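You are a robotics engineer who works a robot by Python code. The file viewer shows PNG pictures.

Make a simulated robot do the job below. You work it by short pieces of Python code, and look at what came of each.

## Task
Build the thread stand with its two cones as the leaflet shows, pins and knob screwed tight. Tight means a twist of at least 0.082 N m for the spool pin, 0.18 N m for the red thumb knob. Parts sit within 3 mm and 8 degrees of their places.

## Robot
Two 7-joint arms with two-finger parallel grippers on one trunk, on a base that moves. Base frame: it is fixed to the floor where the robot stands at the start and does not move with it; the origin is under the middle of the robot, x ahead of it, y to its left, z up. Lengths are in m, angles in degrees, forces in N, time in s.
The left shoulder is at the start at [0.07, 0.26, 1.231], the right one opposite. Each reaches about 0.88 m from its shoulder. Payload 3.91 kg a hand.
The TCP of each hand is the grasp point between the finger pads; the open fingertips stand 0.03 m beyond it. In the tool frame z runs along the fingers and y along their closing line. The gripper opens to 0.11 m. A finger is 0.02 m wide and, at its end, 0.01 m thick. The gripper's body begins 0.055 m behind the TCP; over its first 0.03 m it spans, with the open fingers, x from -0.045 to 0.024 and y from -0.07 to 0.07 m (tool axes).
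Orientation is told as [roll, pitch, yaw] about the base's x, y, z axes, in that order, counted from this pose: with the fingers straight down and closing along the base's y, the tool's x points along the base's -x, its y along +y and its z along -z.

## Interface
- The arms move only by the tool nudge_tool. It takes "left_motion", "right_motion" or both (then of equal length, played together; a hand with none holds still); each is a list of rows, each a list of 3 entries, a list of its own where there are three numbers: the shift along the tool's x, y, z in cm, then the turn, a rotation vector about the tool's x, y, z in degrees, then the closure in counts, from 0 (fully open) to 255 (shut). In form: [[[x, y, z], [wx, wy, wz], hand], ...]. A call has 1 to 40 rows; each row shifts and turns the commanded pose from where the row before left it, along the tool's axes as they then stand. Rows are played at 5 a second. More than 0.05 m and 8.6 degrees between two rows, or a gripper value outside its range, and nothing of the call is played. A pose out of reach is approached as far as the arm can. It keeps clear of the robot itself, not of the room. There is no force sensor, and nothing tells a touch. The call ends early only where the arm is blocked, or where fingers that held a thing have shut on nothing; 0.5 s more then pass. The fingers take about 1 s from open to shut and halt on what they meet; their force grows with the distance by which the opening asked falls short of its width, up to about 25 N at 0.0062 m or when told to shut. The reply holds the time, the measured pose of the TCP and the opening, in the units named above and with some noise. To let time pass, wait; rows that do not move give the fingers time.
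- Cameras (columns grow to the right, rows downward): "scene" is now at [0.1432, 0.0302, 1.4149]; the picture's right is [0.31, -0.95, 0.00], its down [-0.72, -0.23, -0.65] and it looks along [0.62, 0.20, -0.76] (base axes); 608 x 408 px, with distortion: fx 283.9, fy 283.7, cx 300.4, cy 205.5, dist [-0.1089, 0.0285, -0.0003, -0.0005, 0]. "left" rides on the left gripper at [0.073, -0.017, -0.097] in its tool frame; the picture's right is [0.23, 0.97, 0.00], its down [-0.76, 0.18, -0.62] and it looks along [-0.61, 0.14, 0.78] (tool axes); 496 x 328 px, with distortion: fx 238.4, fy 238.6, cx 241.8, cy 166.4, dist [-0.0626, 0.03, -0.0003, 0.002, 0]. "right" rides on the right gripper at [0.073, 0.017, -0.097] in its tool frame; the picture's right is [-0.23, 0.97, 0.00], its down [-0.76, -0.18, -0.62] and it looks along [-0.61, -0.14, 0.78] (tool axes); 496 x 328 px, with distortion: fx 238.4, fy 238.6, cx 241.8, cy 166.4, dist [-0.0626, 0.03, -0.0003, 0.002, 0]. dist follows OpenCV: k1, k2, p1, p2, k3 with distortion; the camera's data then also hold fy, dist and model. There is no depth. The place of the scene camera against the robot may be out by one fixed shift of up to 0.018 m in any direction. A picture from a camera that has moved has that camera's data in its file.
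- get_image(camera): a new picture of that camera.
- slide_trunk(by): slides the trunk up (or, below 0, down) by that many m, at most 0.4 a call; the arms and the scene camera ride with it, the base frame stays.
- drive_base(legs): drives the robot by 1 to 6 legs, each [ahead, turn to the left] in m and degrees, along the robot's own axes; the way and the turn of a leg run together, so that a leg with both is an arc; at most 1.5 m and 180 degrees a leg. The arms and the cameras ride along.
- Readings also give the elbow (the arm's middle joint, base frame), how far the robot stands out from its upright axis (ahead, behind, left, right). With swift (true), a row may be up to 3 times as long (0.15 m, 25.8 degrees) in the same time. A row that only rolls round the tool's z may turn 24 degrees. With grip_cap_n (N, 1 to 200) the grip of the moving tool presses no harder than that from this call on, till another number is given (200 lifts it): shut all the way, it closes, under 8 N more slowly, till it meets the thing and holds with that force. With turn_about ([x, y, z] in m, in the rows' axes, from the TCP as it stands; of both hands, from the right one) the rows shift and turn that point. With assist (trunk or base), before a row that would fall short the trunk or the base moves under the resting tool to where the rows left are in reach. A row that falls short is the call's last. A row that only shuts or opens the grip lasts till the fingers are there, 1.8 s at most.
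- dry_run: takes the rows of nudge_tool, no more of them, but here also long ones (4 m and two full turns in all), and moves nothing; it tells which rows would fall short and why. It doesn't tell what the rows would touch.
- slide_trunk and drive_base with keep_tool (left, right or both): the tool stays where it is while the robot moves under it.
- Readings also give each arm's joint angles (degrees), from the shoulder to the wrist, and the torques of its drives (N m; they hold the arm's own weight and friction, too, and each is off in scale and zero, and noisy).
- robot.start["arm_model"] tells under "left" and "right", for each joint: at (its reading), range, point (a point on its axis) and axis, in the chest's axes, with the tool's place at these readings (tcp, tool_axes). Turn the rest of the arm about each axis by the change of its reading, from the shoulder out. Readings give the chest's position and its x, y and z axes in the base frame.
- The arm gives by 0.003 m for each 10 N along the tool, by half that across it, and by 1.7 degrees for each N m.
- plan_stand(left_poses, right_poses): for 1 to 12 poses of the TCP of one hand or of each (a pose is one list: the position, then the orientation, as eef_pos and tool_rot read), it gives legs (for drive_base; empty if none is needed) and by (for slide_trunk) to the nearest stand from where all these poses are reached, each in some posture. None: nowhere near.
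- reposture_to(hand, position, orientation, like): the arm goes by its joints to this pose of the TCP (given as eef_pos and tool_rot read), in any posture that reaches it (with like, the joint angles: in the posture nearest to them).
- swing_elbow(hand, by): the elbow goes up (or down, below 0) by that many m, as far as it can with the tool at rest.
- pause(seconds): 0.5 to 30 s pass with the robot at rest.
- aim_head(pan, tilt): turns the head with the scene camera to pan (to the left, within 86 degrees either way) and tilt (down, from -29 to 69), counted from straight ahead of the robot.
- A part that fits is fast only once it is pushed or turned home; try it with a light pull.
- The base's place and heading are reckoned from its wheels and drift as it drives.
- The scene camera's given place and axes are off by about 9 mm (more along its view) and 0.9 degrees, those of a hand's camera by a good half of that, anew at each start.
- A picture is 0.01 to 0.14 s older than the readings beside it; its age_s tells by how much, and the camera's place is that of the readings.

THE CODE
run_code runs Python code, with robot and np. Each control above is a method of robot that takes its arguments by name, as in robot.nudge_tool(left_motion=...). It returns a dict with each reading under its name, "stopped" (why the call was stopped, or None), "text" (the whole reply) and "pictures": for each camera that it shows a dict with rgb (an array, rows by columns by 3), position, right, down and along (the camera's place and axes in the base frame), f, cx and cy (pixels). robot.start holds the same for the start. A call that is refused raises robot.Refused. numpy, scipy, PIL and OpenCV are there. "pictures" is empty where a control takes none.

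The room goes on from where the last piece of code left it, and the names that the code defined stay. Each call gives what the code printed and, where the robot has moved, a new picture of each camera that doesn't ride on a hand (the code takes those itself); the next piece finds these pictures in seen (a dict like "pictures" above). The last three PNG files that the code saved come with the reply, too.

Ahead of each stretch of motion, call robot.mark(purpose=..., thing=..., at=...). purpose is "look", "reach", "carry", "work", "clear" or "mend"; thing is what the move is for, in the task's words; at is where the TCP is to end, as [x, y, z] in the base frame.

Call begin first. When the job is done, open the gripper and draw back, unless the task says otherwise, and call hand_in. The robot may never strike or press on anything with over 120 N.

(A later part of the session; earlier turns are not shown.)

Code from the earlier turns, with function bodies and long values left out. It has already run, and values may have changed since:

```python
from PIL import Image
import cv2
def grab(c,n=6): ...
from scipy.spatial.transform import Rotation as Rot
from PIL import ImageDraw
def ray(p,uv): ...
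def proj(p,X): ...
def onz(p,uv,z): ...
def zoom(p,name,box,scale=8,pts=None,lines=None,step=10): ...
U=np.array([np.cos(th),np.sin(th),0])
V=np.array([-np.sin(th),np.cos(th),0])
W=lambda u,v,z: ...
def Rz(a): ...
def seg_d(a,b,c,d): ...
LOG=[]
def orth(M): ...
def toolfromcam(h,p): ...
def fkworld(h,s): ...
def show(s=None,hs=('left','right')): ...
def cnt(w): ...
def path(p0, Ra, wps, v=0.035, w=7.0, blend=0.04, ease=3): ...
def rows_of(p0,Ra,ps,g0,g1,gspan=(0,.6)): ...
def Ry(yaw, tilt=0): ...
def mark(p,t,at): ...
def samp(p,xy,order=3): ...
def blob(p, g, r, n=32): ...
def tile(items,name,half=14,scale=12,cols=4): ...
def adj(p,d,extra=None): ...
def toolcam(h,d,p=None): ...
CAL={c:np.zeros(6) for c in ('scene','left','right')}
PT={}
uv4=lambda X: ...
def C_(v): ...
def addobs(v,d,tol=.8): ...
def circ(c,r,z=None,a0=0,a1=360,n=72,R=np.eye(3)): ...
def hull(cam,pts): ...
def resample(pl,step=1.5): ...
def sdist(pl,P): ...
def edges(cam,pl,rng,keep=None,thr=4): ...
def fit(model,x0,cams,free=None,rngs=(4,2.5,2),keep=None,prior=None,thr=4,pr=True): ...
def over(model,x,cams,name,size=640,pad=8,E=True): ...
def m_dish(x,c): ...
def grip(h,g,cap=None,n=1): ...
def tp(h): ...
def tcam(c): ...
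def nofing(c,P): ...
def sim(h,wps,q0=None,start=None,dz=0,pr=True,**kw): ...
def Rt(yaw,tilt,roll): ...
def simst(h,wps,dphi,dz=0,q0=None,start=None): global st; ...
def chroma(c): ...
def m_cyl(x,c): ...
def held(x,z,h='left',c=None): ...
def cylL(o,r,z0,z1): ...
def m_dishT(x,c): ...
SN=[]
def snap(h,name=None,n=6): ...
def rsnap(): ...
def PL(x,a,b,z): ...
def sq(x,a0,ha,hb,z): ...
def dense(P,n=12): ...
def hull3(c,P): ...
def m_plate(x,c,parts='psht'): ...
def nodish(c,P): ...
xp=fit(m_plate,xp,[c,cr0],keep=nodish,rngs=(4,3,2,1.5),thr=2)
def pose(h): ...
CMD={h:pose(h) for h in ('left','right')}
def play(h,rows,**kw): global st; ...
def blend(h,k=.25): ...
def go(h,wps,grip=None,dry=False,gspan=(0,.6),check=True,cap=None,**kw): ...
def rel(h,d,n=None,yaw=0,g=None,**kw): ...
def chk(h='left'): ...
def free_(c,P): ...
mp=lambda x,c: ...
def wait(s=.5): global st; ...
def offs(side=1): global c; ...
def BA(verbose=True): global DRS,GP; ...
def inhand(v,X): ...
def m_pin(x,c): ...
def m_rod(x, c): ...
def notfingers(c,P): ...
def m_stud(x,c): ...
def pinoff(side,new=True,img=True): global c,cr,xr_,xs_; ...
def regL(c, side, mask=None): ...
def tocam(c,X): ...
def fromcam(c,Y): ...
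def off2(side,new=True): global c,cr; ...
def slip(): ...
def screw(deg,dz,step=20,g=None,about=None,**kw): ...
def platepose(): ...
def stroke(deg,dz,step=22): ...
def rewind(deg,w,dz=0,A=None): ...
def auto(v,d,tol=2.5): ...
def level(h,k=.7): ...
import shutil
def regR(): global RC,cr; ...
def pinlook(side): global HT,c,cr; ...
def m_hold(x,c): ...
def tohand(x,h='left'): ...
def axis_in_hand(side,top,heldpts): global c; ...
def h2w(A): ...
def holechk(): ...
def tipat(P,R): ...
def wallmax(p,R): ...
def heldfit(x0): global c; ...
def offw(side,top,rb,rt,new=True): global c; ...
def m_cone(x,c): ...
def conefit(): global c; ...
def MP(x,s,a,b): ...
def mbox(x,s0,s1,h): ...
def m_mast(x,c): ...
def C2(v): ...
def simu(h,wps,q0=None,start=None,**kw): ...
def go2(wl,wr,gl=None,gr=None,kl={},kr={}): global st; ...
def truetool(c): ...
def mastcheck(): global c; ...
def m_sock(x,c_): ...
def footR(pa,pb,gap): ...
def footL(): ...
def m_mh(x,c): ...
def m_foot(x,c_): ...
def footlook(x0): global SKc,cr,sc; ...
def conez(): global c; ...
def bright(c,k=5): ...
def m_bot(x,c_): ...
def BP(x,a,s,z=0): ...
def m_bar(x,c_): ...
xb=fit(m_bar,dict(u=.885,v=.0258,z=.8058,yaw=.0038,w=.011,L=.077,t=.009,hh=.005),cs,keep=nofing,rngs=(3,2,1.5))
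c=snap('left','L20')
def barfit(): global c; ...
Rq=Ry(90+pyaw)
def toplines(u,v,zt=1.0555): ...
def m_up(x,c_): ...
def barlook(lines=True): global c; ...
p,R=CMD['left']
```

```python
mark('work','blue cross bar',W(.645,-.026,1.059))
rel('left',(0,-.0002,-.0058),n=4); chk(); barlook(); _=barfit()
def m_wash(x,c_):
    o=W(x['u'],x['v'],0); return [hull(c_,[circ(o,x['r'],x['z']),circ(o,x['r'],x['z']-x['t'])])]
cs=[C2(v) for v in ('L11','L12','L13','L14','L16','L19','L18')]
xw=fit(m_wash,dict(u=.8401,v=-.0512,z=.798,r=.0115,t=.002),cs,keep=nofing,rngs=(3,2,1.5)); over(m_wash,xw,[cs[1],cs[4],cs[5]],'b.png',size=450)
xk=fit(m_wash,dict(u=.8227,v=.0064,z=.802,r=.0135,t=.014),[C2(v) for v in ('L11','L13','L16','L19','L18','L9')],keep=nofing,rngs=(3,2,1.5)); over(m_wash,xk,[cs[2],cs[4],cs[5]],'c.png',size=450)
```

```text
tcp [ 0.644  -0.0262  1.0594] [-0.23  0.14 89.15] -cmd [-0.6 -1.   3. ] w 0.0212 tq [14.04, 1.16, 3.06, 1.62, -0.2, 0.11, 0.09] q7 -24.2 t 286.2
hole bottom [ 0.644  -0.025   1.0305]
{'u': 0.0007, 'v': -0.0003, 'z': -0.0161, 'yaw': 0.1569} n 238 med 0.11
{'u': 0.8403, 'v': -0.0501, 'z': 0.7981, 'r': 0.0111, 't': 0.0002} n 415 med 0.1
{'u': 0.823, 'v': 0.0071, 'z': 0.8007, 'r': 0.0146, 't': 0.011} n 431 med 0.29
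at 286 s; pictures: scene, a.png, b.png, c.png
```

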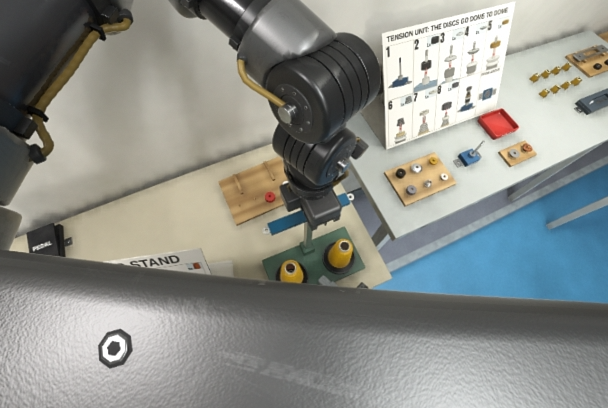

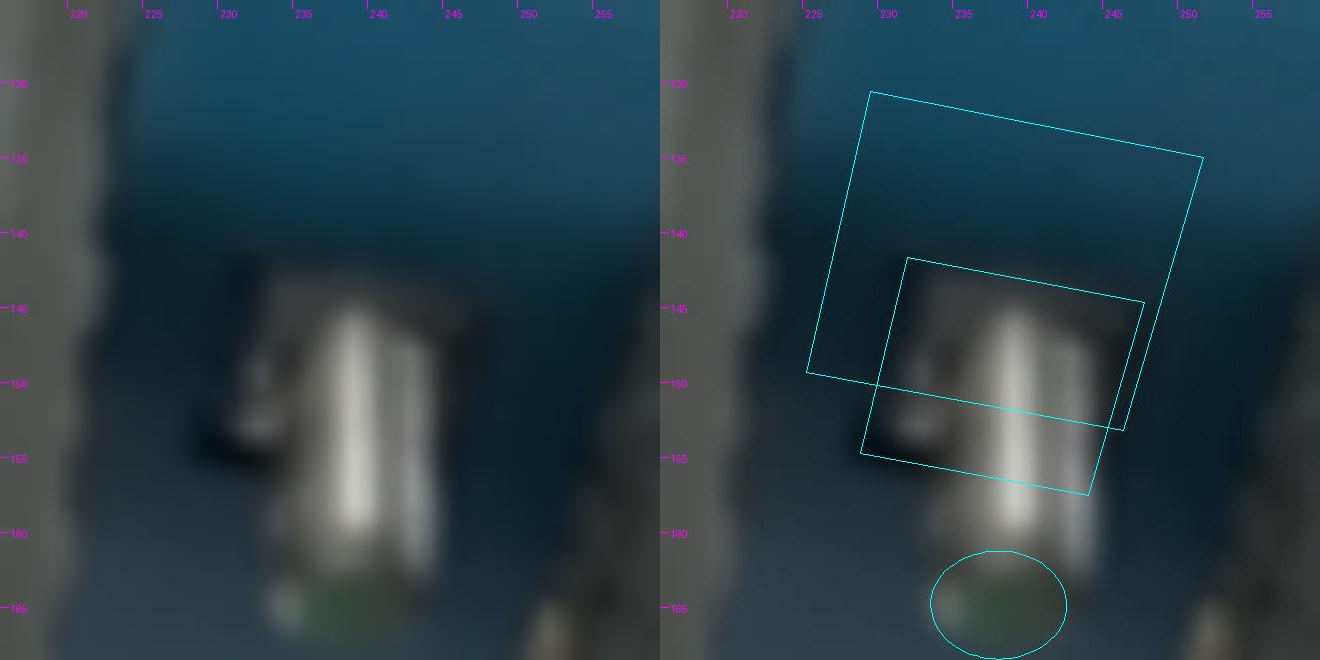

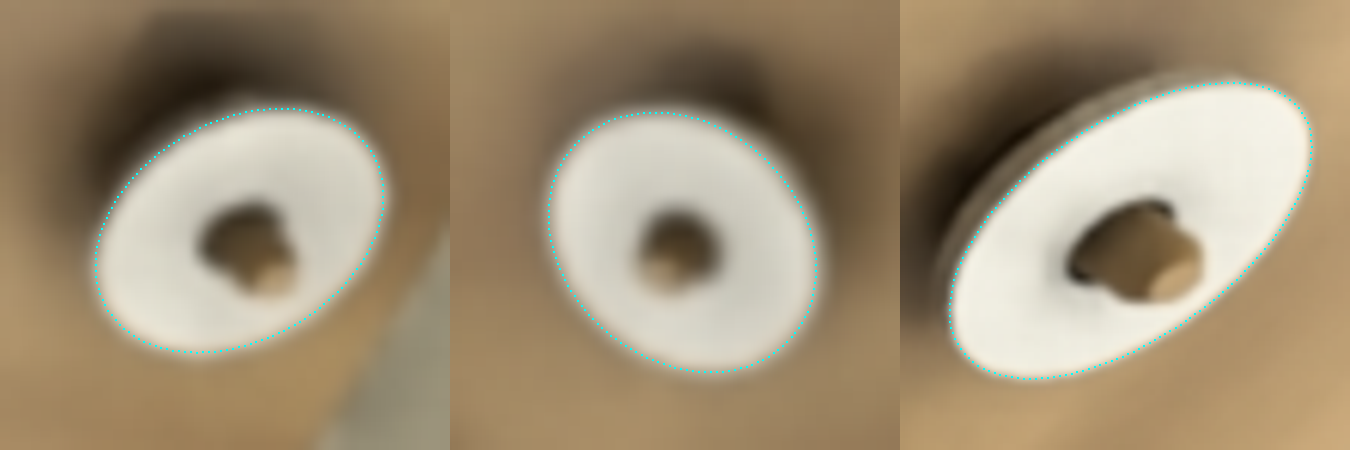

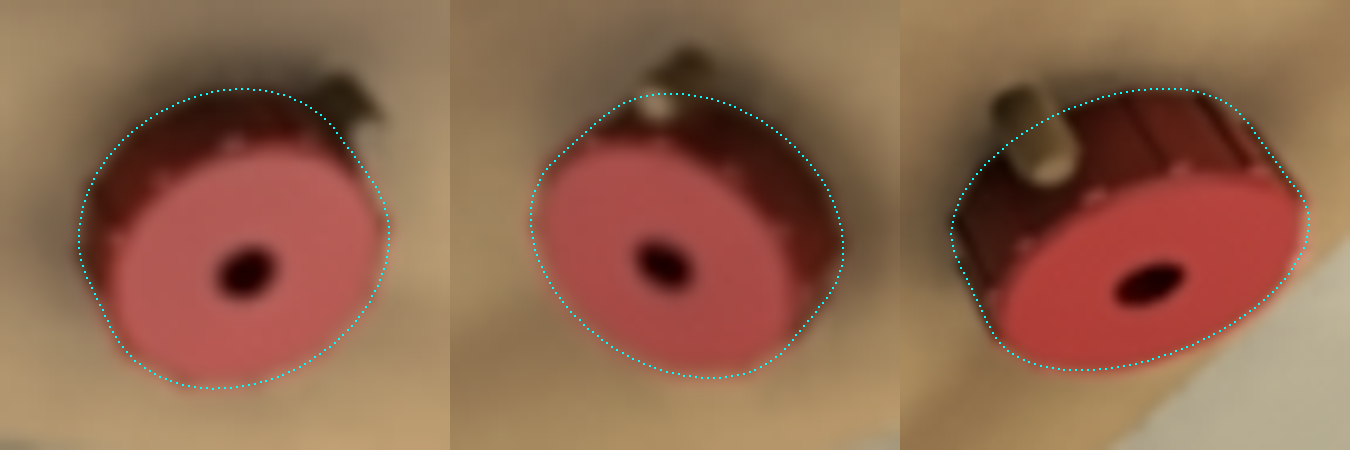

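```python
mark('clear','blue cross bar',W(.645,-.026,1.10))
grip('left',cnt(.036))
p,R=CMD['left']; go('left',[(p+[0,0,.045],R)],check=False); chk()
def barworld(new=True,extra=None):
    global c
    if new: c=snap('left')
    kp=nofing if extra is None else (lambda c_,P:nofing(c_,P)&extra(P))
    return fit(m_bar,xbw,[c],free=['u','v','z','yaw'],keep=kp,rngs=(4,2,1.5),thr=2)
xbw=dict(xb,u=.645,v=-.0255,z=1.041,yaw=xp['yaw']); xbw=barworld(); zoom(c,'a.png',(100,0,400,240),4,step=20); LB=c
mark('reach','white washer',W(.8403,-.05,.8235))
go('left',[(W(.72,-.035,1.10),Ry(90)),(W(.8403,-.0503,.93),Ry(90)),(W(.8403,-.0503,.848),Ry(90))],blend=.025); chk()
def m_disc(x,c_):
    Rr=Rot.from_rotvec(V*x.get('a',0)*10).as_matrix(); return [proj(c_,circ(W(x['u'],x['v'],x['z']),x['r'],R=Rr))]
c=snap('left','L21'); x1=fit(m_disc,dict(u=0,v=0,z=-.05,r=.0111),[tcam(c)],free=['u','v','z'],keep=nofing,rngs=(5,2,1.5)); zoom(c,'b.png',(150,40,350,240),3,step=20)
```

```text
tcp [ 0.6426 -0.0245  1.1026] [ 0.04 -0.02 89.23] -cmd [-1.5  0.5  0.9] w 0.0364 tq [15.82, 2.69, 4.78, 0.07, -0.18, 0.18, -0.04] q7 -21.1 t 288.2
{'u': 0.6457, 'v': -0.0239, 'z': 1.041, 'yaw': -0.0014} n 307 med 0.19
tcp [ 0.8404 -0.0485  0.8477] [ 0.01  0.   89.73] -cmd [ 0.   1.3 -0.3] w 0.0364 tq [20.23, 0.24, 4.53, 0.72, -0.14, 0.01, 0.06] q7 -80.9 t 291.3
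{'u': -0.0015, 'v': 0.0006, 'z': -0.0487} n 63 med 0.09
at 291 s; pictures: scene, a.png, b.png
```

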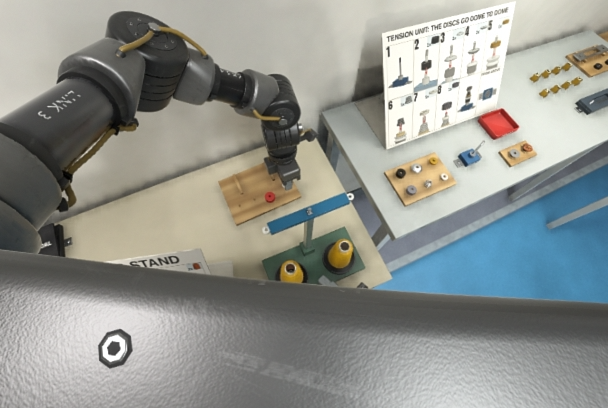

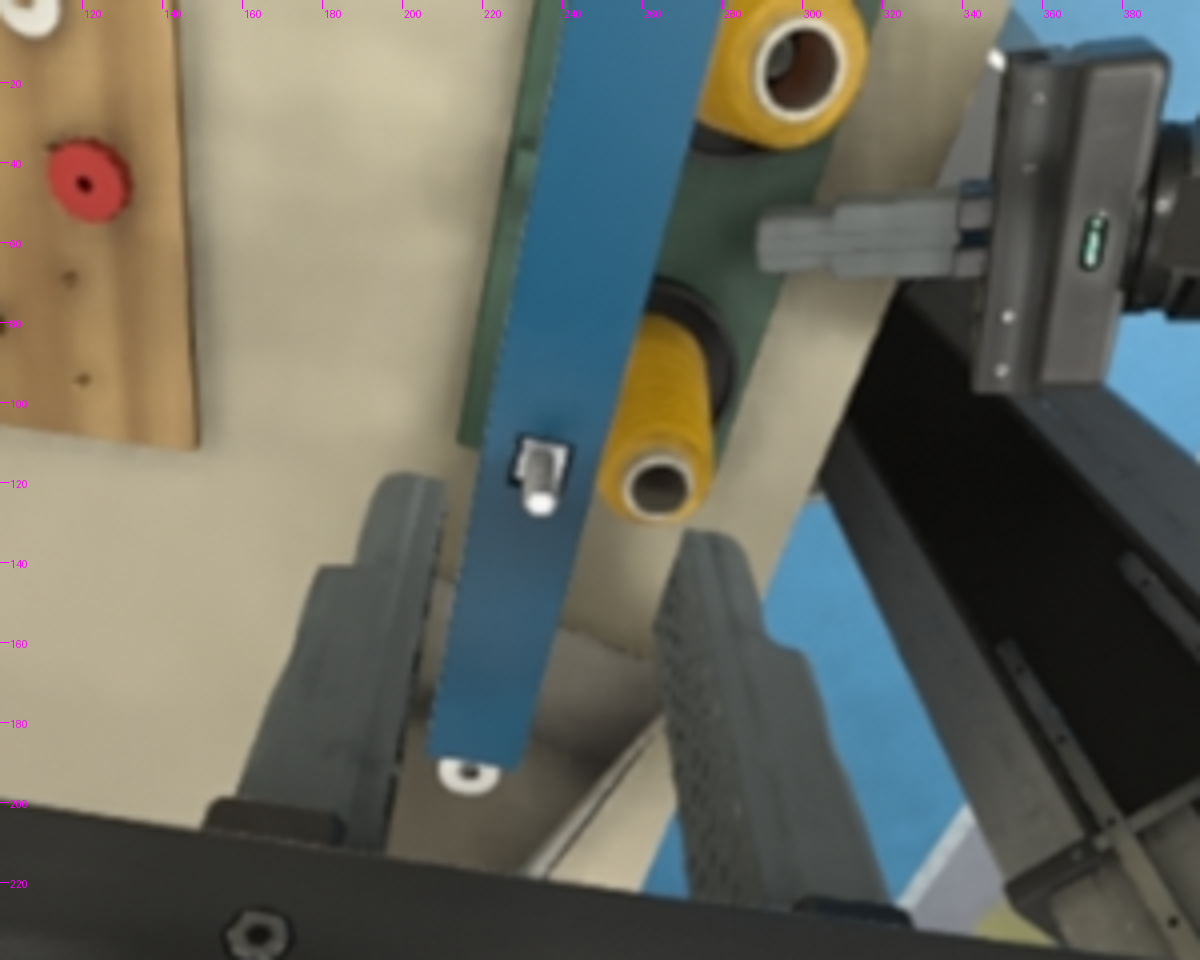

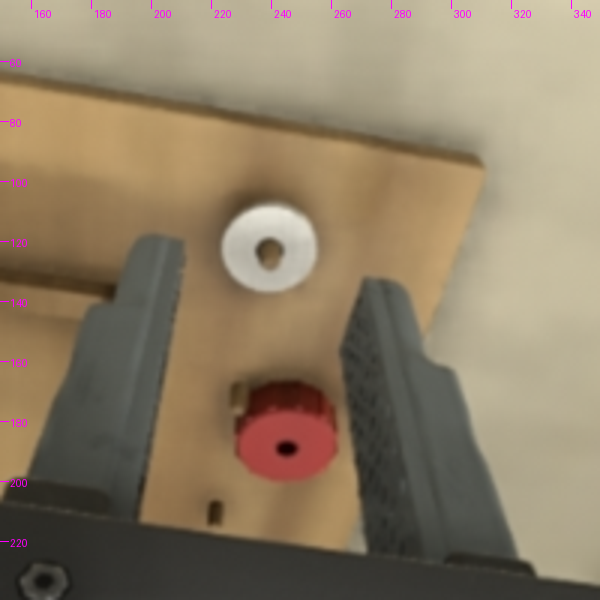

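```python
rel('left',(-.0004,-.0005,-.0242),n=5,g=cnt(.031)); chk()
c=snap('left'); x1=fit(m_disc,dict(u=0,v=0,z=-.025,r=.0111),[tcam(c)],free=['u','v','z'],keep=nofing,rngs=(5,2,1.5))
assert abs(x1['v'])<.0012 and abs(x1['u'])<.003 and -.0262<x1['z']<-.0225
grip('left',255,cap=12); chk()
c=snap('left'); xwh=fit(m_disc,dict(x1,a=0),[tcam(c)],free=['u','v','z','a'],keep=nofing,rngs=(5,2,1.5)); zoom(c,'b.png',(200,110,280,180),8,step=10)
```

```text
tcp [ 0.8404 -0.05    0.8243] [-0.02 -0.08 90.25] -cmd [0.4 0.4 0.6] w 0.0309 tq [20.99, -1.74, 4.44, 0.92, -0.14, 0.22, 0.13] q7 -85.0 t 292.7
{'u': -0.0006, 'v': 0.0005, 'z': -0.0247} n 67 med 0.12
tcp [ 0.8406 -0.05    0.8237] [-0.13  0.01 90.22] -cmd [ 0.7  0.4 -0. ] w 0.0209 tq [20.53, -1.18, 3.83, -0.1, -0.2, 0.3, 0.06] q7 -84.9 t 293.9
{'u': -0.0003, 'v': 0.0002, 'z': -0.0265, 'a': -0.015} n 39 med 0.09
at 294 s; pictures: scene, b.png
```

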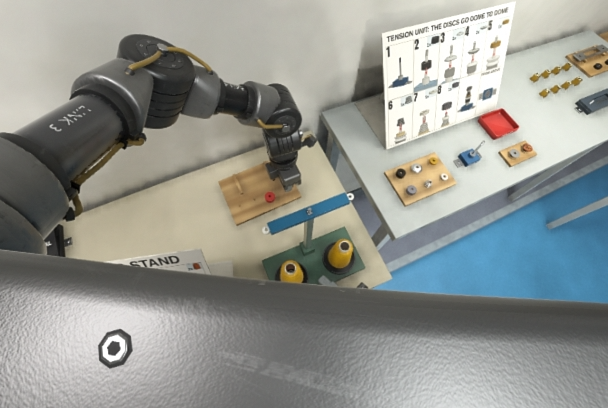

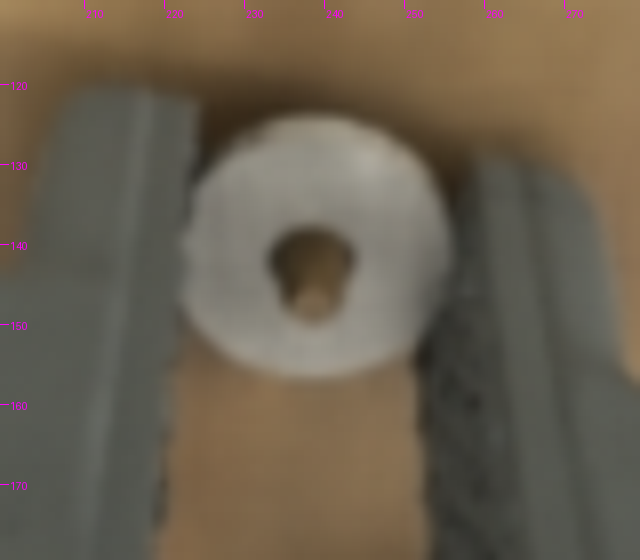

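```python
def washfit(new=True):
    global c
    if new: c=snap('left')
    return fit(m_disc,dict(x1,a=0),[tcam(c)],free=['u','v','z','a'],rngs=(3,2,1.5))
xwh=washfit(False)
mark('carry','white washer',W(.645,-.025,1.071))
p,R=CMD['left']
wp=[(p+[0,0,.08],R),(W(.77,-.02,1.09),Rq),(W(.69,-.005,1.108),Rq),(W(.6452,-.003,1.094),Rq)]
go('left',wp,blend=.02); chk(); xwh=washfit(); zoom(c,'a.png',(190,70,290,180),8,step=10)
```

```text
{'u': 0.0036, 'v': 0.0015, 'z': -0.0332, 'a': -0.0321} n 69 med 0.22
tcp [ 0.6447 -0.0045  1.0942] [ 0.08 -0.37 89.26] -cmd [-0.4 -1.1  0.1] w 0.0209 tq [15.73, 1.85, 4.93, 0.48, -0.19, 0.24, 0.18] q7 -20.1 t 297.4
{'u': 0.0019, 'v': 0.0009, 'z': -0.0304, 'a': -0.0261} n 69 med 0.23
at 297 s; pictures: scene, a.png
```

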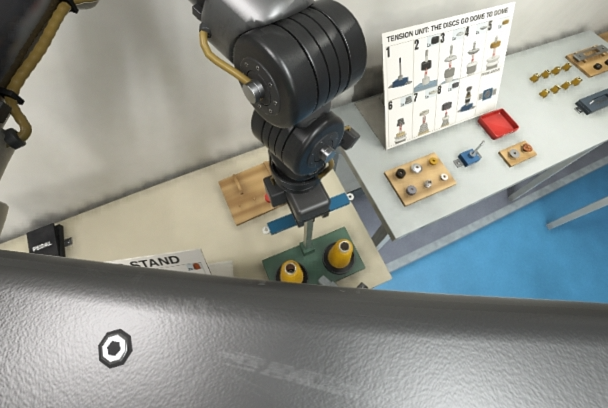

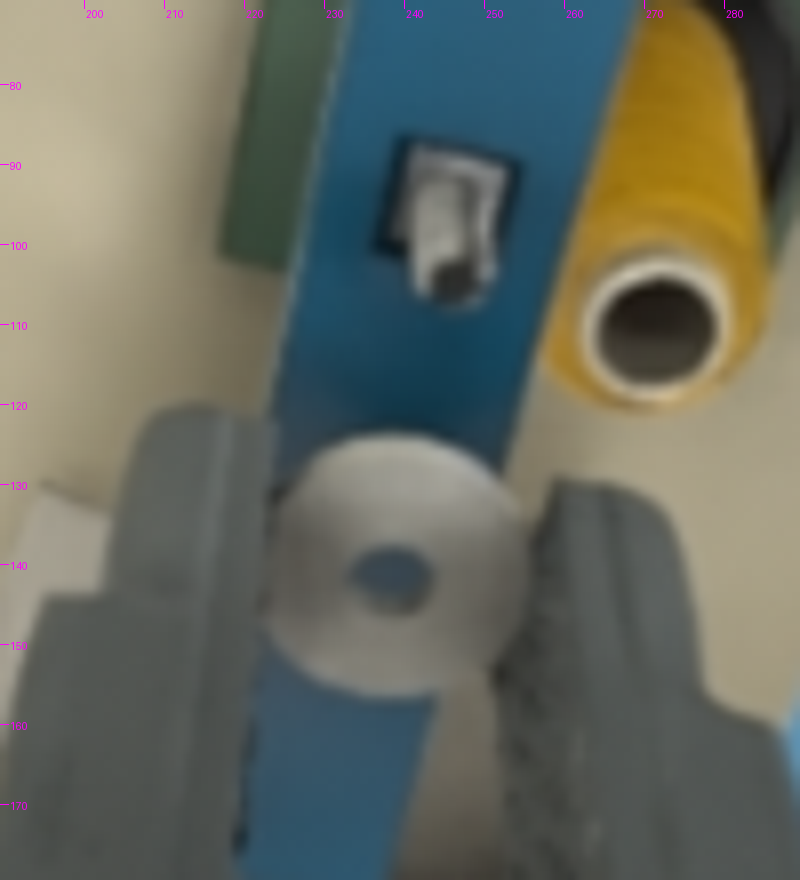

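```python
g,r_=blob(c,(238.3,141.8),5); WH=uv4(onz(tcam(c),g,-.025)); print(g,r_,WH); WHOLE=Ry(0).T@W(WH[0],WH[1],-.027)
def studtop(mask):
    x=barworld(False,extra=mask); return W(x['u'],x['v'],x['z']+.0145)
mk=lambda P:(np.hypot(P[:,0]-238.5,P[:,1]-140)>20)
g,r_=blob(c,(245.9,104.5),3); p,R=toolfromcam('left',SN[-1]); Hh=p+R@WHOLE
T2=studtop(mk); T=onz(c,g,(T2[2]+1.0555)/2); print(uv4(T),uv4(T2),uv4(Hh)); d=uv4(T-Hh)
p,R=CMD['left']
go('left',[(p+W(d[0]*.8,d[1]*.9,-.003),R),(p+W(d[0]*.8,d[1]-.0003,d[2]+.002),R)],v=.008,blend=.005,check=False); chk()
def washlook():
    global c
    c=snap('left'); p,R=toolfromcam('left',SN[-1]); Hh=p+R@WHOLE; T2=studtop(mk); print('hole bottom',uv4(Hh),'stud by bar',uv4(T2))
    tile([(c,(238,140)),(c,(238,140),dict(lines=[circ(Hh,.0021,1.0555)]))],'a.png',half=22,scale=15)
washlook()
```

```text
[238.5752 142.1768] 4.773890423452862 [-0.0004  0.0002 -0.025 ]
{'u': 0.6456, 'v': -0.025, 'z': 1.0441, 'yaw': -0.0015} n 232 med 0.21
[ 0.6449 -0.0245  1.0571] [ 0.6456 -0.025   1.0586] [ 0.6455 -0.0042  1.0666]
tcp [ 0.6458 -0.0252  1.0857] [ 0.14 -0.39 89.25] -cmd [ 0.9 -0.8 -0.6] w 0.0209 tq [16.5, 2.35, 5.27, 0.49, -0.27, 0.08, 0.03] q7 -22.9 t 298.9
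{'u': 0.6468, 'v': -0.027, 'z': 1.0442, 'yaw': -0.0015} n 220 med 0.15
hole bottom [ 0.6465 -0.0249  1.0591] stud by bar [ 0.6468 -0.027   1.0587]
at 299 s; pictures: scene, a.png
```

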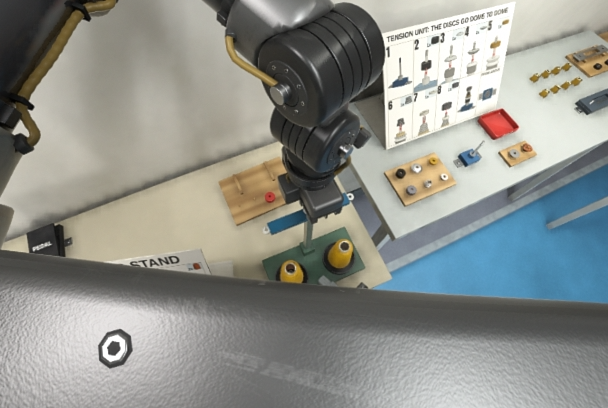

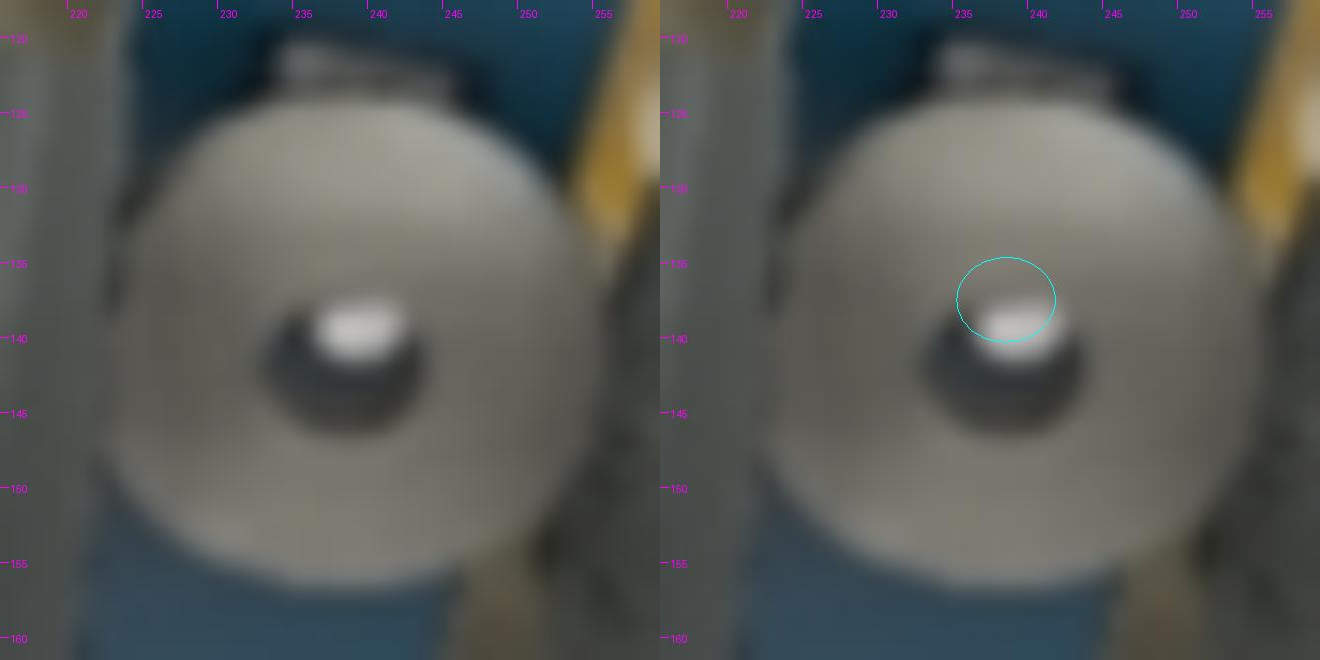

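```python
p,R=CMD['left']
play('left',rows_of(p,R,[(p+W(-.0002,0,z),R,1) for z in (-.0008,-.002,-.0035,-.005)],255,255)); chk(); washlook()
```

```text
tcp [ 0.6451 -0.025   1.0818] [ 0.09 -0.36 89.24] -cmd [ 0.4 -0.7  0.5] w 0.0209 tq [15.97, 1.37, 5.64, 0.86, -0.19, 0.11, 0.13] q7 -23.2 t 300.0
{'u': 0.6454, 'v': -0.0278, 'z': 1.0444, 'yaw': -0.0016} n 212 med 0.12
hole bottom [ 0.6449 -0.0247  1.0542] stud by bar [ 0.6454 -0.0278  1.0589]
at 300 s; pictures: scene, a.png
```

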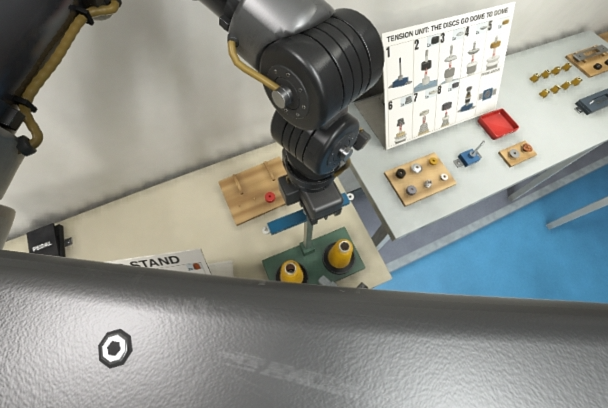

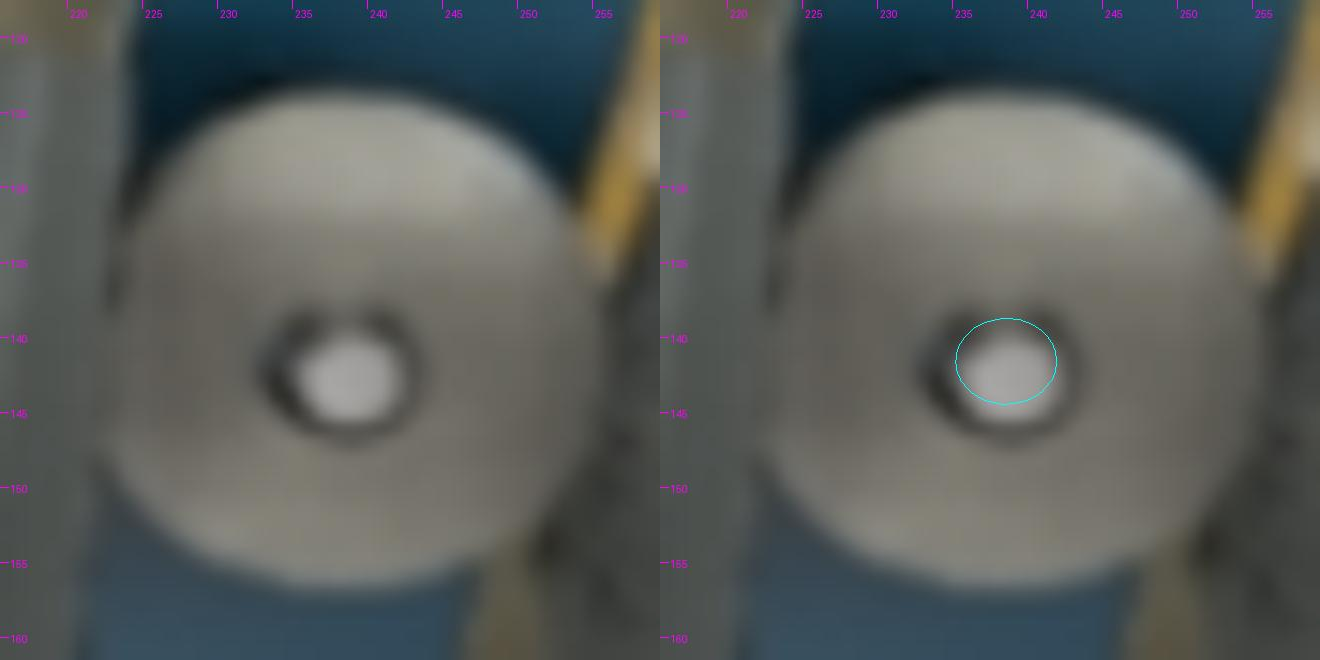

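```python
rel('left',(0,0,-.009),n=4); chk(); washlook(); shutil.copy('a.png','b.png')
mark('clear','white washer',W(.645,-.025,1.105))
grip('left',cnt(.036))
p,R=CMD['left']; go('left',[(p+[0,0,.03],R)],check=False); chk()
c=snap('left'); LW=c; zoom(c,'a.png',(195,80,285,160),9,step=10)
x=barworld(False,extra=lambda P:np.hypot(P[:,0]-238,P[:,1]-117)>18)
xw2=fit(m_disc,dict(u=x['u'],v=x['v'],z=1.0435,r=.0111),[c],free=['u','v','z'],rngs=(4,2,1.5))
```

```text
tcp [ 0.6457 -0.0252  1.0736] [ 0.08 -0.31 89.2 ] -cmd [ 1.  -0.9  1.3] w 0.0209 tq [14.11, 2.05, 4.06, -0.32, -0.3, 0.13, 0.0] q7 -23.7 t 301.1
{'u': 0.6462, 'v': -0.0328, 'z': 1.0438, 'yaw': -0.0015} n 203 med 0.11
hole bottom [ 0.6454 -0.026   1.0462] stud by bar [ 0.6462 -0.0328  1.0583]
tcp [ 0.6447 -0.0223  1.1015] [-0.03 -0.32 89.16] -cmd [-0.   1.6 -0.6] w 0.0353 tq [16.13, 1.88, 5.57, 0.75, -0.19, 0.25, 0.11] q7 -21.7 t 303.6
{'u': 0.6448, 'v': -0.0273, 'z': 1.0449, 'yaw': -0.0015} n 248 med 0.17
{'u': 0.644, 'v': -0.0258, 'z': 1.0466} n 62 med 0.11
at 304 s; pictures: scene, b.png, a.png
```

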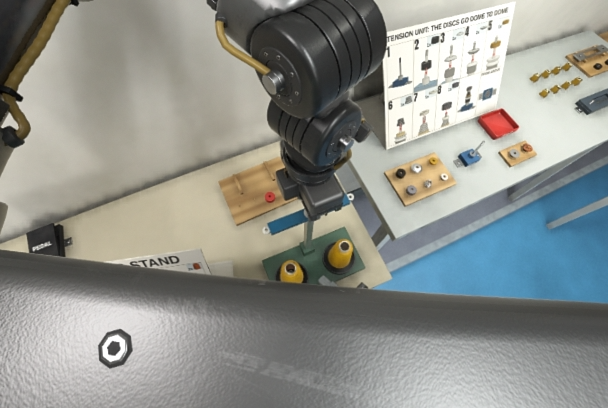

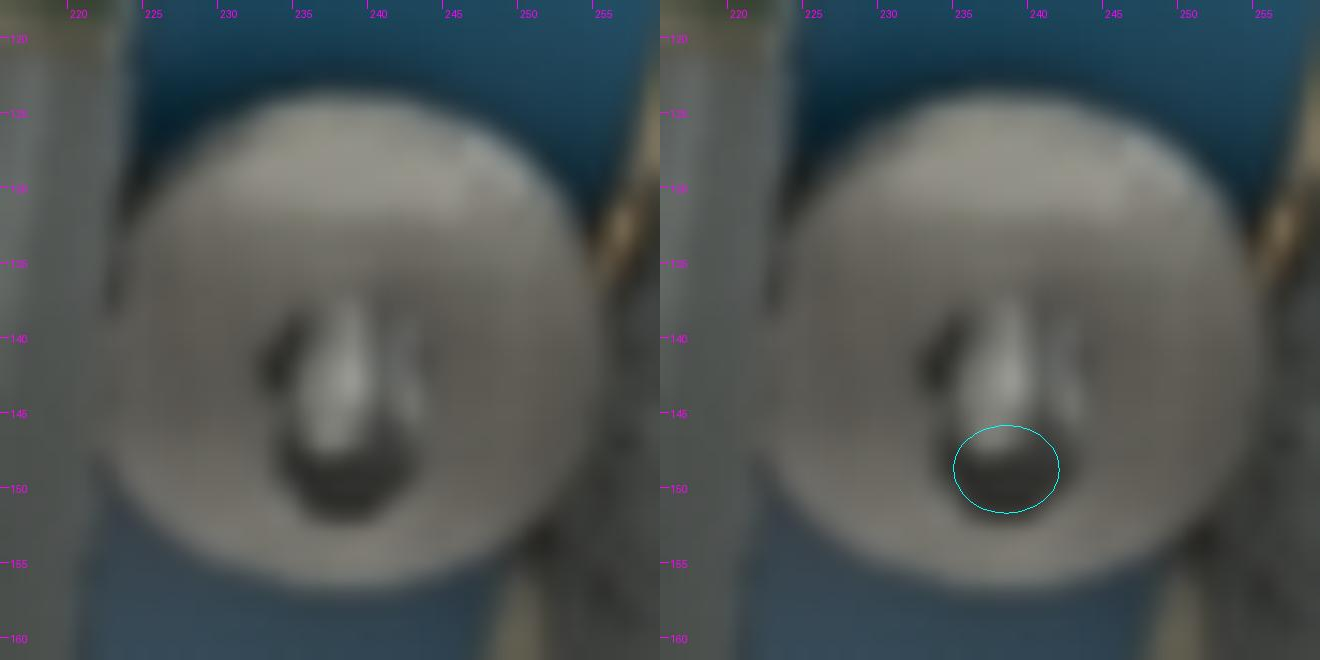

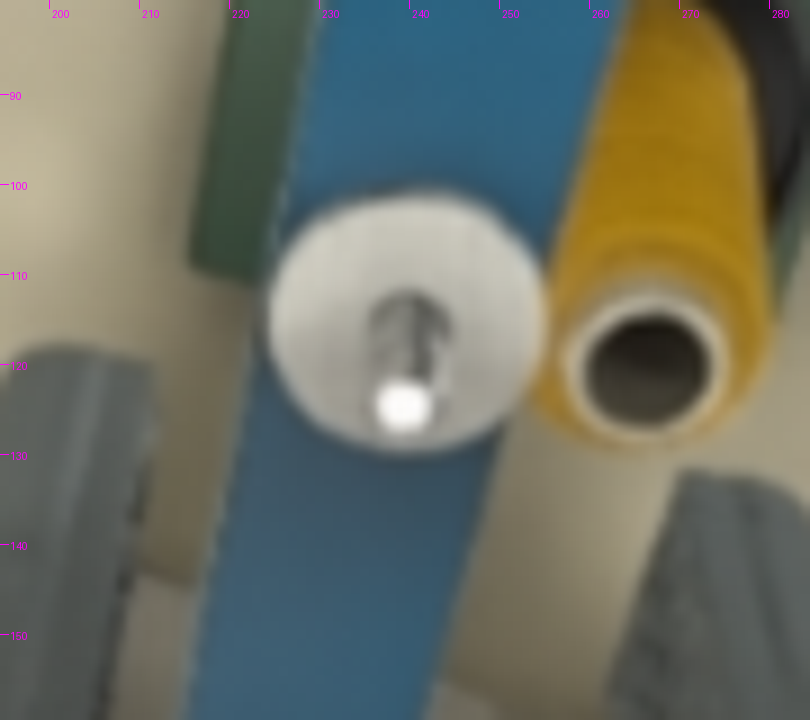

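```python
import inspect
print(xk, PT['knob'])
show()
```

```text
{'u': np.float64(0.8229758017527536), 'v': np.float64(0.007085792346750795), 'z': np.float64(0.8007309387337637), 'r': np.float64(0.014634580000974898), 't': np.float64(0.011023838850166891)} [0.7804 0.2611 0.802 ]
t 303.6 stopped None
left uvz [ 0.6448 -0.0221  1.1015] rot [-0.1, -0.2, 107.1] w 0.0353 
  q [102.5, -3.8, -106.7, 128.4, -68.6, -0.5, -21.7] tq [16.13, 1.88, 5.57, 0.75, -0.19, 0.25, 0.11] elb [0.836 0.078 1.454]
right uvz [ 0.5307 -0.0347  0.8126] rot [0.1, 71.9, -142.1] w 0.0 
  q [3.7, 29.4, -98.9, 90.8, 46.1, 2.2, -159.1] tq [-0.55, 6.95, -0.25, 2.64, -0.35, -1.1, 0.17] elb [ 0.229 -0.295  1.039]
at 304 s; pictures: none, as the robot has not moved
```

```python
c=snap('left'); Image.fromarray(c['rgb']).resize((992,656),Image.BICUBIC).save('a.png')
sc=adj(grab('scene',10),CAL['scene']); sc['h']='scene'; Image.fromarray(sc['rgb']).resize((1216,816),Image.BICUBIC).save('b.png')
K=W(xk['u'],xk['v'],.797)
best=[]
for i,p in enumerate(SN):
    cc=adj(p,CAL[p['h']]); d=(K-cc['position']); 
    if d@cc['along']>0:
        q=proj(cc,K)[0]
        if 20<q[0]<476 and 20<q[1]<308: best.append((round(float(np.linalg.norm(d)),3),i,q.round()))
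print(sorted(best,key=lambda a:a[0])[:15])
```

```text
[(0.163, 147, array([340., 137.])), (0.184, 138, array([397., 150.])), (0.184, 139, array([397., 150.])), (0.189, 157, array([244., 205.])), (0.189, 158, array([245., 207.])), (0.19, 145, array([327., 113.])), (0.198, 16, array([288., 141.])), (0.198, 17, array([288., 141.])), (0.205, 156, array([245., 184.])), (0.215, 61, array([338., 149.])), (0.236, 14, array([275., 115.])), (0.238, 137, array([363.,  95.])), (0.248, 60, array([324., 123.])), (0.261, 2, array([266.,  28.])), (0.296, 127, array([108., 118.]))]
at 304 s; pictures: a.png, b.png
```

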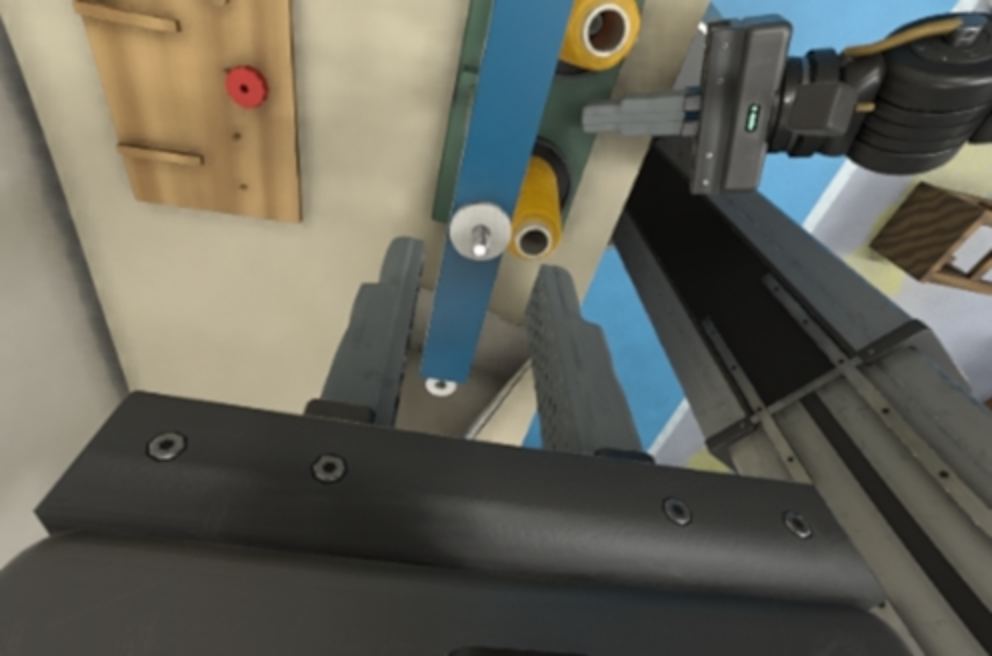

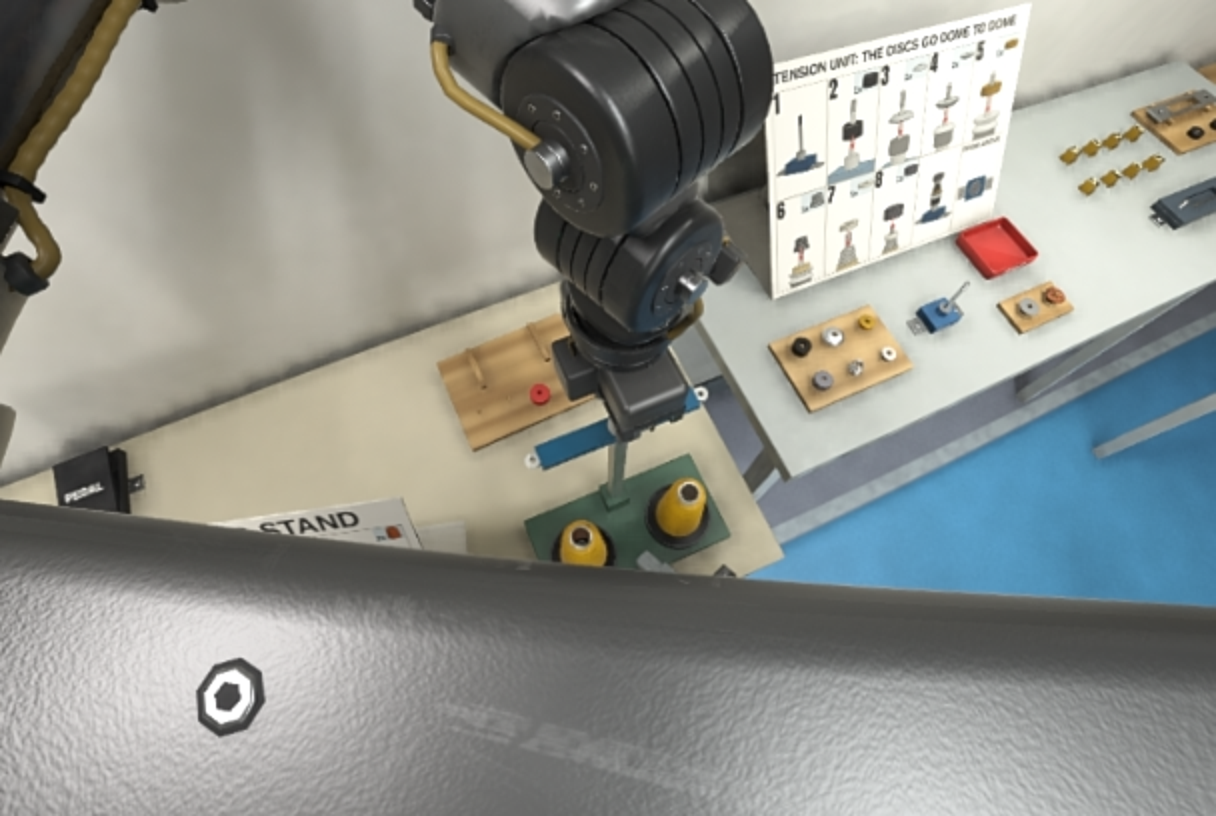

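```python
cs=[adj(SN[i],CAL[SN[i]['h']]) for i in (147,138,157,145,16,156,61,14)]
tile([(cc,proj(cc,K)[0]) for cc in cs],'a.png',half=36,scale=5,cols=4)
for y in (150,180,200,225):
    print('yaw',y)
    q=sim('left',[(W(.77,-.015,1.10),Ry(89+(y-89)*.35)),(W(.823,.007,.88),Ry(y)),(W(.823,.007,.82),Ry(y))])
    q=sim('left',[(W(.82,.007,.88),Ry(y)),(W(.76,-.02,1.09),Ry(y+(270-y)*.7)),(W(.645,-.025,1.10),Ry(270))],q0=q,start=(W(.823,.007,.82),Ry(y)))
```

```text
yaw 150
left 15 rows; q [  70.   11. -123.   79.  -50.  -13.  -22.] err 0.000 elbow [0.87 0.18 1.24] leaflet 0.24 
    min [  70.   -3. -123.   79.  -69.  -13.  -26.] max [ 102.   14. -107.  128.  -50.    1.  -17.]
left 22 rows; q [ 93.  -2. -96. 128. -83.  -2. 158.] err 0.000 elbow [0.85 0.09 1.4 ] leaflet 0.23 
    min [  71.   -2. -123.   80.  -83.  -14.  -21.] max [ 93.  15. -96. 128. -51.  -2. 158.]
yaw 180
left 18 rows; q [  69.   12. -121.   79.  -52.  -14.    7.] err 0.000 elbow [0.87 0.19 1.23] leaflet 0.24 
    min [  69.   -3. -121.   79.  -69.  -14.  -21.] max [ 102.   15. -107.  128.  -52.    2.   11.]
left 18 rows; q [ 93.  -2. -96. 128. -83.  -2. 158.] err 0.000 elbow [0.85 0.09 1.4 ] leaflet 0.23 
    min [  69.   -2. -120.   80.  -83.  -15.    7.] max [ 93.  15. -96. 128. -53.  -2. 158.]
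yaw 200
left 21 rows; q [  68.   12. -119.   78.  -53.  -15.   26.] err 0.000 elbow [0.87 0.19 1.23] leaflet 0.23 
    min [  68.   -3. -119.   78.  -69.  -15.  -21.] max [ 102.   15. -107.  128.  -53.    2.   30.]
left 16 rows; q [ 93.  -2. -96. 128. -83.  -2. 158.] err 0.000 elbow [0.85 0.09 1.4 ] leaflet 0.23 
    min [  69.   -2. -119.   79.  -83.  -15.   26.] max [ 93.  15. -96. 128. -54.  -2. 158.]
yaw 225
left 25 rows; q [  67.   13. -117.   78.  -54.  -16.   50.] err 0.000 elbow [0.87 0.19 1.22] leaflet 0.23 
    min [  67.   -3. -117.   78.  -69.  -16.  -21.] max [ 102.   15. -107.  128.  -54.    2.   54.]
left 15 rows; q [ 93.  -2. -96. 128. -83.  -2. 158.] err 0.000 elbow [0.85 0.09 1.4 ] leaflet 0.23 
    min [  68.   -2. -117.   79.  -83.  -16.   50.] max [ 93.  16. -96. 128. -55.  -2. 158.]
at 304 s; pictures: a.png
```

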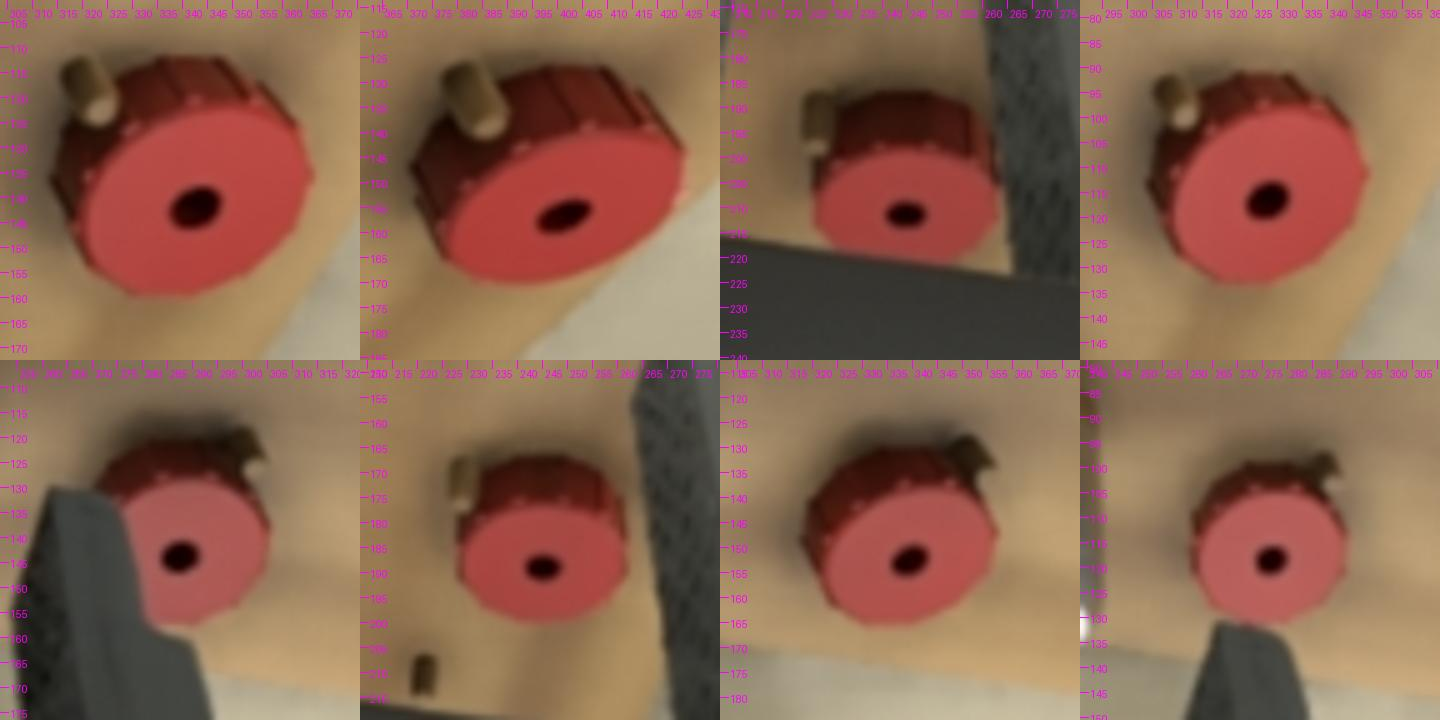

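```python
def tri(cs,uvs):
    A=np.zeros((3,3)); b=np.zeros(3)
    for cc,q in zip(cs,uvs):
        o,d=ray(cc,q); d=d/np.linalg.norm(d); M=np.eye(3)-np.outer(d,d); A+=M; b+=M@o
    X=np.linalg.solve(A,b); return X,[np.round(proj(cc,X)[0]-q,1) for cc,q in zip(cs,uvs)]
def darkc(cc,g,r=8):
    x,y=int(round(g[0])),int(round(g[1])); P=cc['rgb'][y-r:y+r+1,x-r:x+r+1,0].astype(float)
    hi=np.percentile(P,70); w=np.clip((hi-P)/(hi-P.min())-.25,0,.5); yy,xx=np.mgrid[-r:r+1,-r:r+1]
    return np.array([x+(w*xx).sum()/w.sum(),y+(w*yy).sum()/w.sum()])
gs=[(342.5,142),(402,157),(245,211.5),(328,116.5),(287.5,144),(245,189),(339.5,155),(276.5,118.5)]
hs=[darkc(cc,g,7) for cc,g in zip(cs,gs)]
idx=[0,1,2,3,5,6,7]
X,res=tri([cs[i] for i in idx],[hs[i] for i in idx]); print(uv4(X),res)
def rect(cc,ctr,z,half=.025,n=400):
    a=np.linspace(half,-half,n); uu,vv=np.meshgrid(ctr[0]+a,ctr[1]+a,indexing='ij')
    P=uu.reshape(-1,1)*U+vv.reshape(-1,1)*V+[0,0,z]; q=proj(cc,P).astype(np.float32)
    return cv2.remap(cc['rgb'],q[:,0].reshape(n,n),q[:,1].reshape(n,n),cv2.INTER_CUBIC)
import cv2
ims=[]
for i in (0,3,6,7,5,2):
    ctr=uv4(onz(cs[i],hs[i],X[2])); print(ctr)
    im=Image.fromarray(rect(cs[i],ctr,X[2])); d=ImageDraw.Draw(im)
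    for a in range(0,360,30):
        for r0,r1 in ((.016,.019),):
            ca,sa=np.cos(np.radians(a)),np.sin(np.radians(a)); d.line([200-sa*r0*8000,200-ca*r0*8000,200-sa*r1*8000,200-ca*r1*8000],fill=(0,255,255)); d.text((200-sa*.021*8000-6,200-ca*.021*8000-5),str(a),fill=(0,255,255))
    ims.append(np.array(im))
Image.fromarray(np.vstack([np.hstack(ims[:3]),np.hstack(ims[3:])])).save('a.png')
for L in LOG[-22:]:
    print(L['t'],uv4(np.array(L['left_eef_pos'])),L['left_gripper_width'],L['left_tool_rot'])
```

```text
[0.8229 0.0072 0.8031] [array([0.5, 0.2]), array([-0.4, -0. ]), array([-0.6, -0.5]), array([ 1.3, -0.1]), array([-0.2,  0. ]), array([ 0.6, -0. ]), array([-0.8, -0.3])]
[0.8233 0.0071 0.8031]
[0.8238 0.0075 0.8031]
[0.8228 0.0077 0.8031]
[0.8228 0.0064 0.8031]
[0.8227 0.0071 0.8031]
[0.8223 0.0076 0.8031]
268.8 [ 0.6639 -0.0266  0.921 ] 0.0133 [0.7, 80.1, 17.9]
269.6 [ 0.6645 -0.0276  0.9182] 0.0355 [-0.4, 79.7, 16.7]
274.1 [0.8841 0.0256 0.8576] 0.0355 [0.1, 0.0, 110.1]
275.4 [0.8842 0.0271 0.8245] 0.0355 [0.1, 0.0, 110.1]
276.2 [0.884  0.0258 0.8254] 0.0212 [0.1, 0.0, 110.1]
279.5 [0.6696 0.0038 1.096 ] 0.0212 [-0.1, 0.0, 107.0]
281.3 [ 0.6439 -0.0271  1.0879] 0.0212 [-0.1, 0.0, 107.0]
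282.7 [ 0.6457 -0.0271  1.0737] 0.0212 [0.0, 0.0, 107.0]
283.8 [ 0.6448 -0.0261  1.0679] 0.0212 [-0.1, 0.0, 107.0]
285.1 [ 0.645  -0.0252  1.0617] 0.0212 [-0.1, 0.0, 107.0]
286.2 [ 0.6439 -0.0267  1.0599] 0.0212 [-0.2, 0.1, 107.0]
287.0 [ 0.6438 -0.0251  1.0558] 0.0364 [0.0, 0.0, 107.1]
288.2 [ 0.642  -0.0246  1.1027] 0.0364 [0.0, 0.0, 107.1]
291.3 [ 0.8402 -0.0489  0.8478] 0.0364 [0.0, 0.0, 107.7]
292.7 [ 0.8404 -0.0502  0.8242] 0.0309 [0.0, 0.1, 108.2]
293.9 [ 0.8401 -0.0499  0.8245] 0.0209 [-0.1, 0.1, 108.2]
297.4 [ 0.6436 -0.0051  1.0948] 0.0209 [0.1, -0.4, 107.3]
298.9 [ 0.6449 -0.0257  1.0853] 0.0209 [0.1, -0.4, 107.3]
300.0 [ 0.6452 -0.0256  1.0824] 0.0209 [0.1, -0.4, 107.3]
301.1 [ 0.6458 -0.0247  1.074 ] 0.0209 [0.1, -0.3, 107.2]
301.7 [ 0.6447 -0.0247  1.0738] 0.0353 [-0.2, -0.2, 107.1]
303.6 [ 0.6448 -0.0221  1.1015] 0.0353 [-0.1, -0.2, 107.1]
at 304 s; pictures: a.png
```

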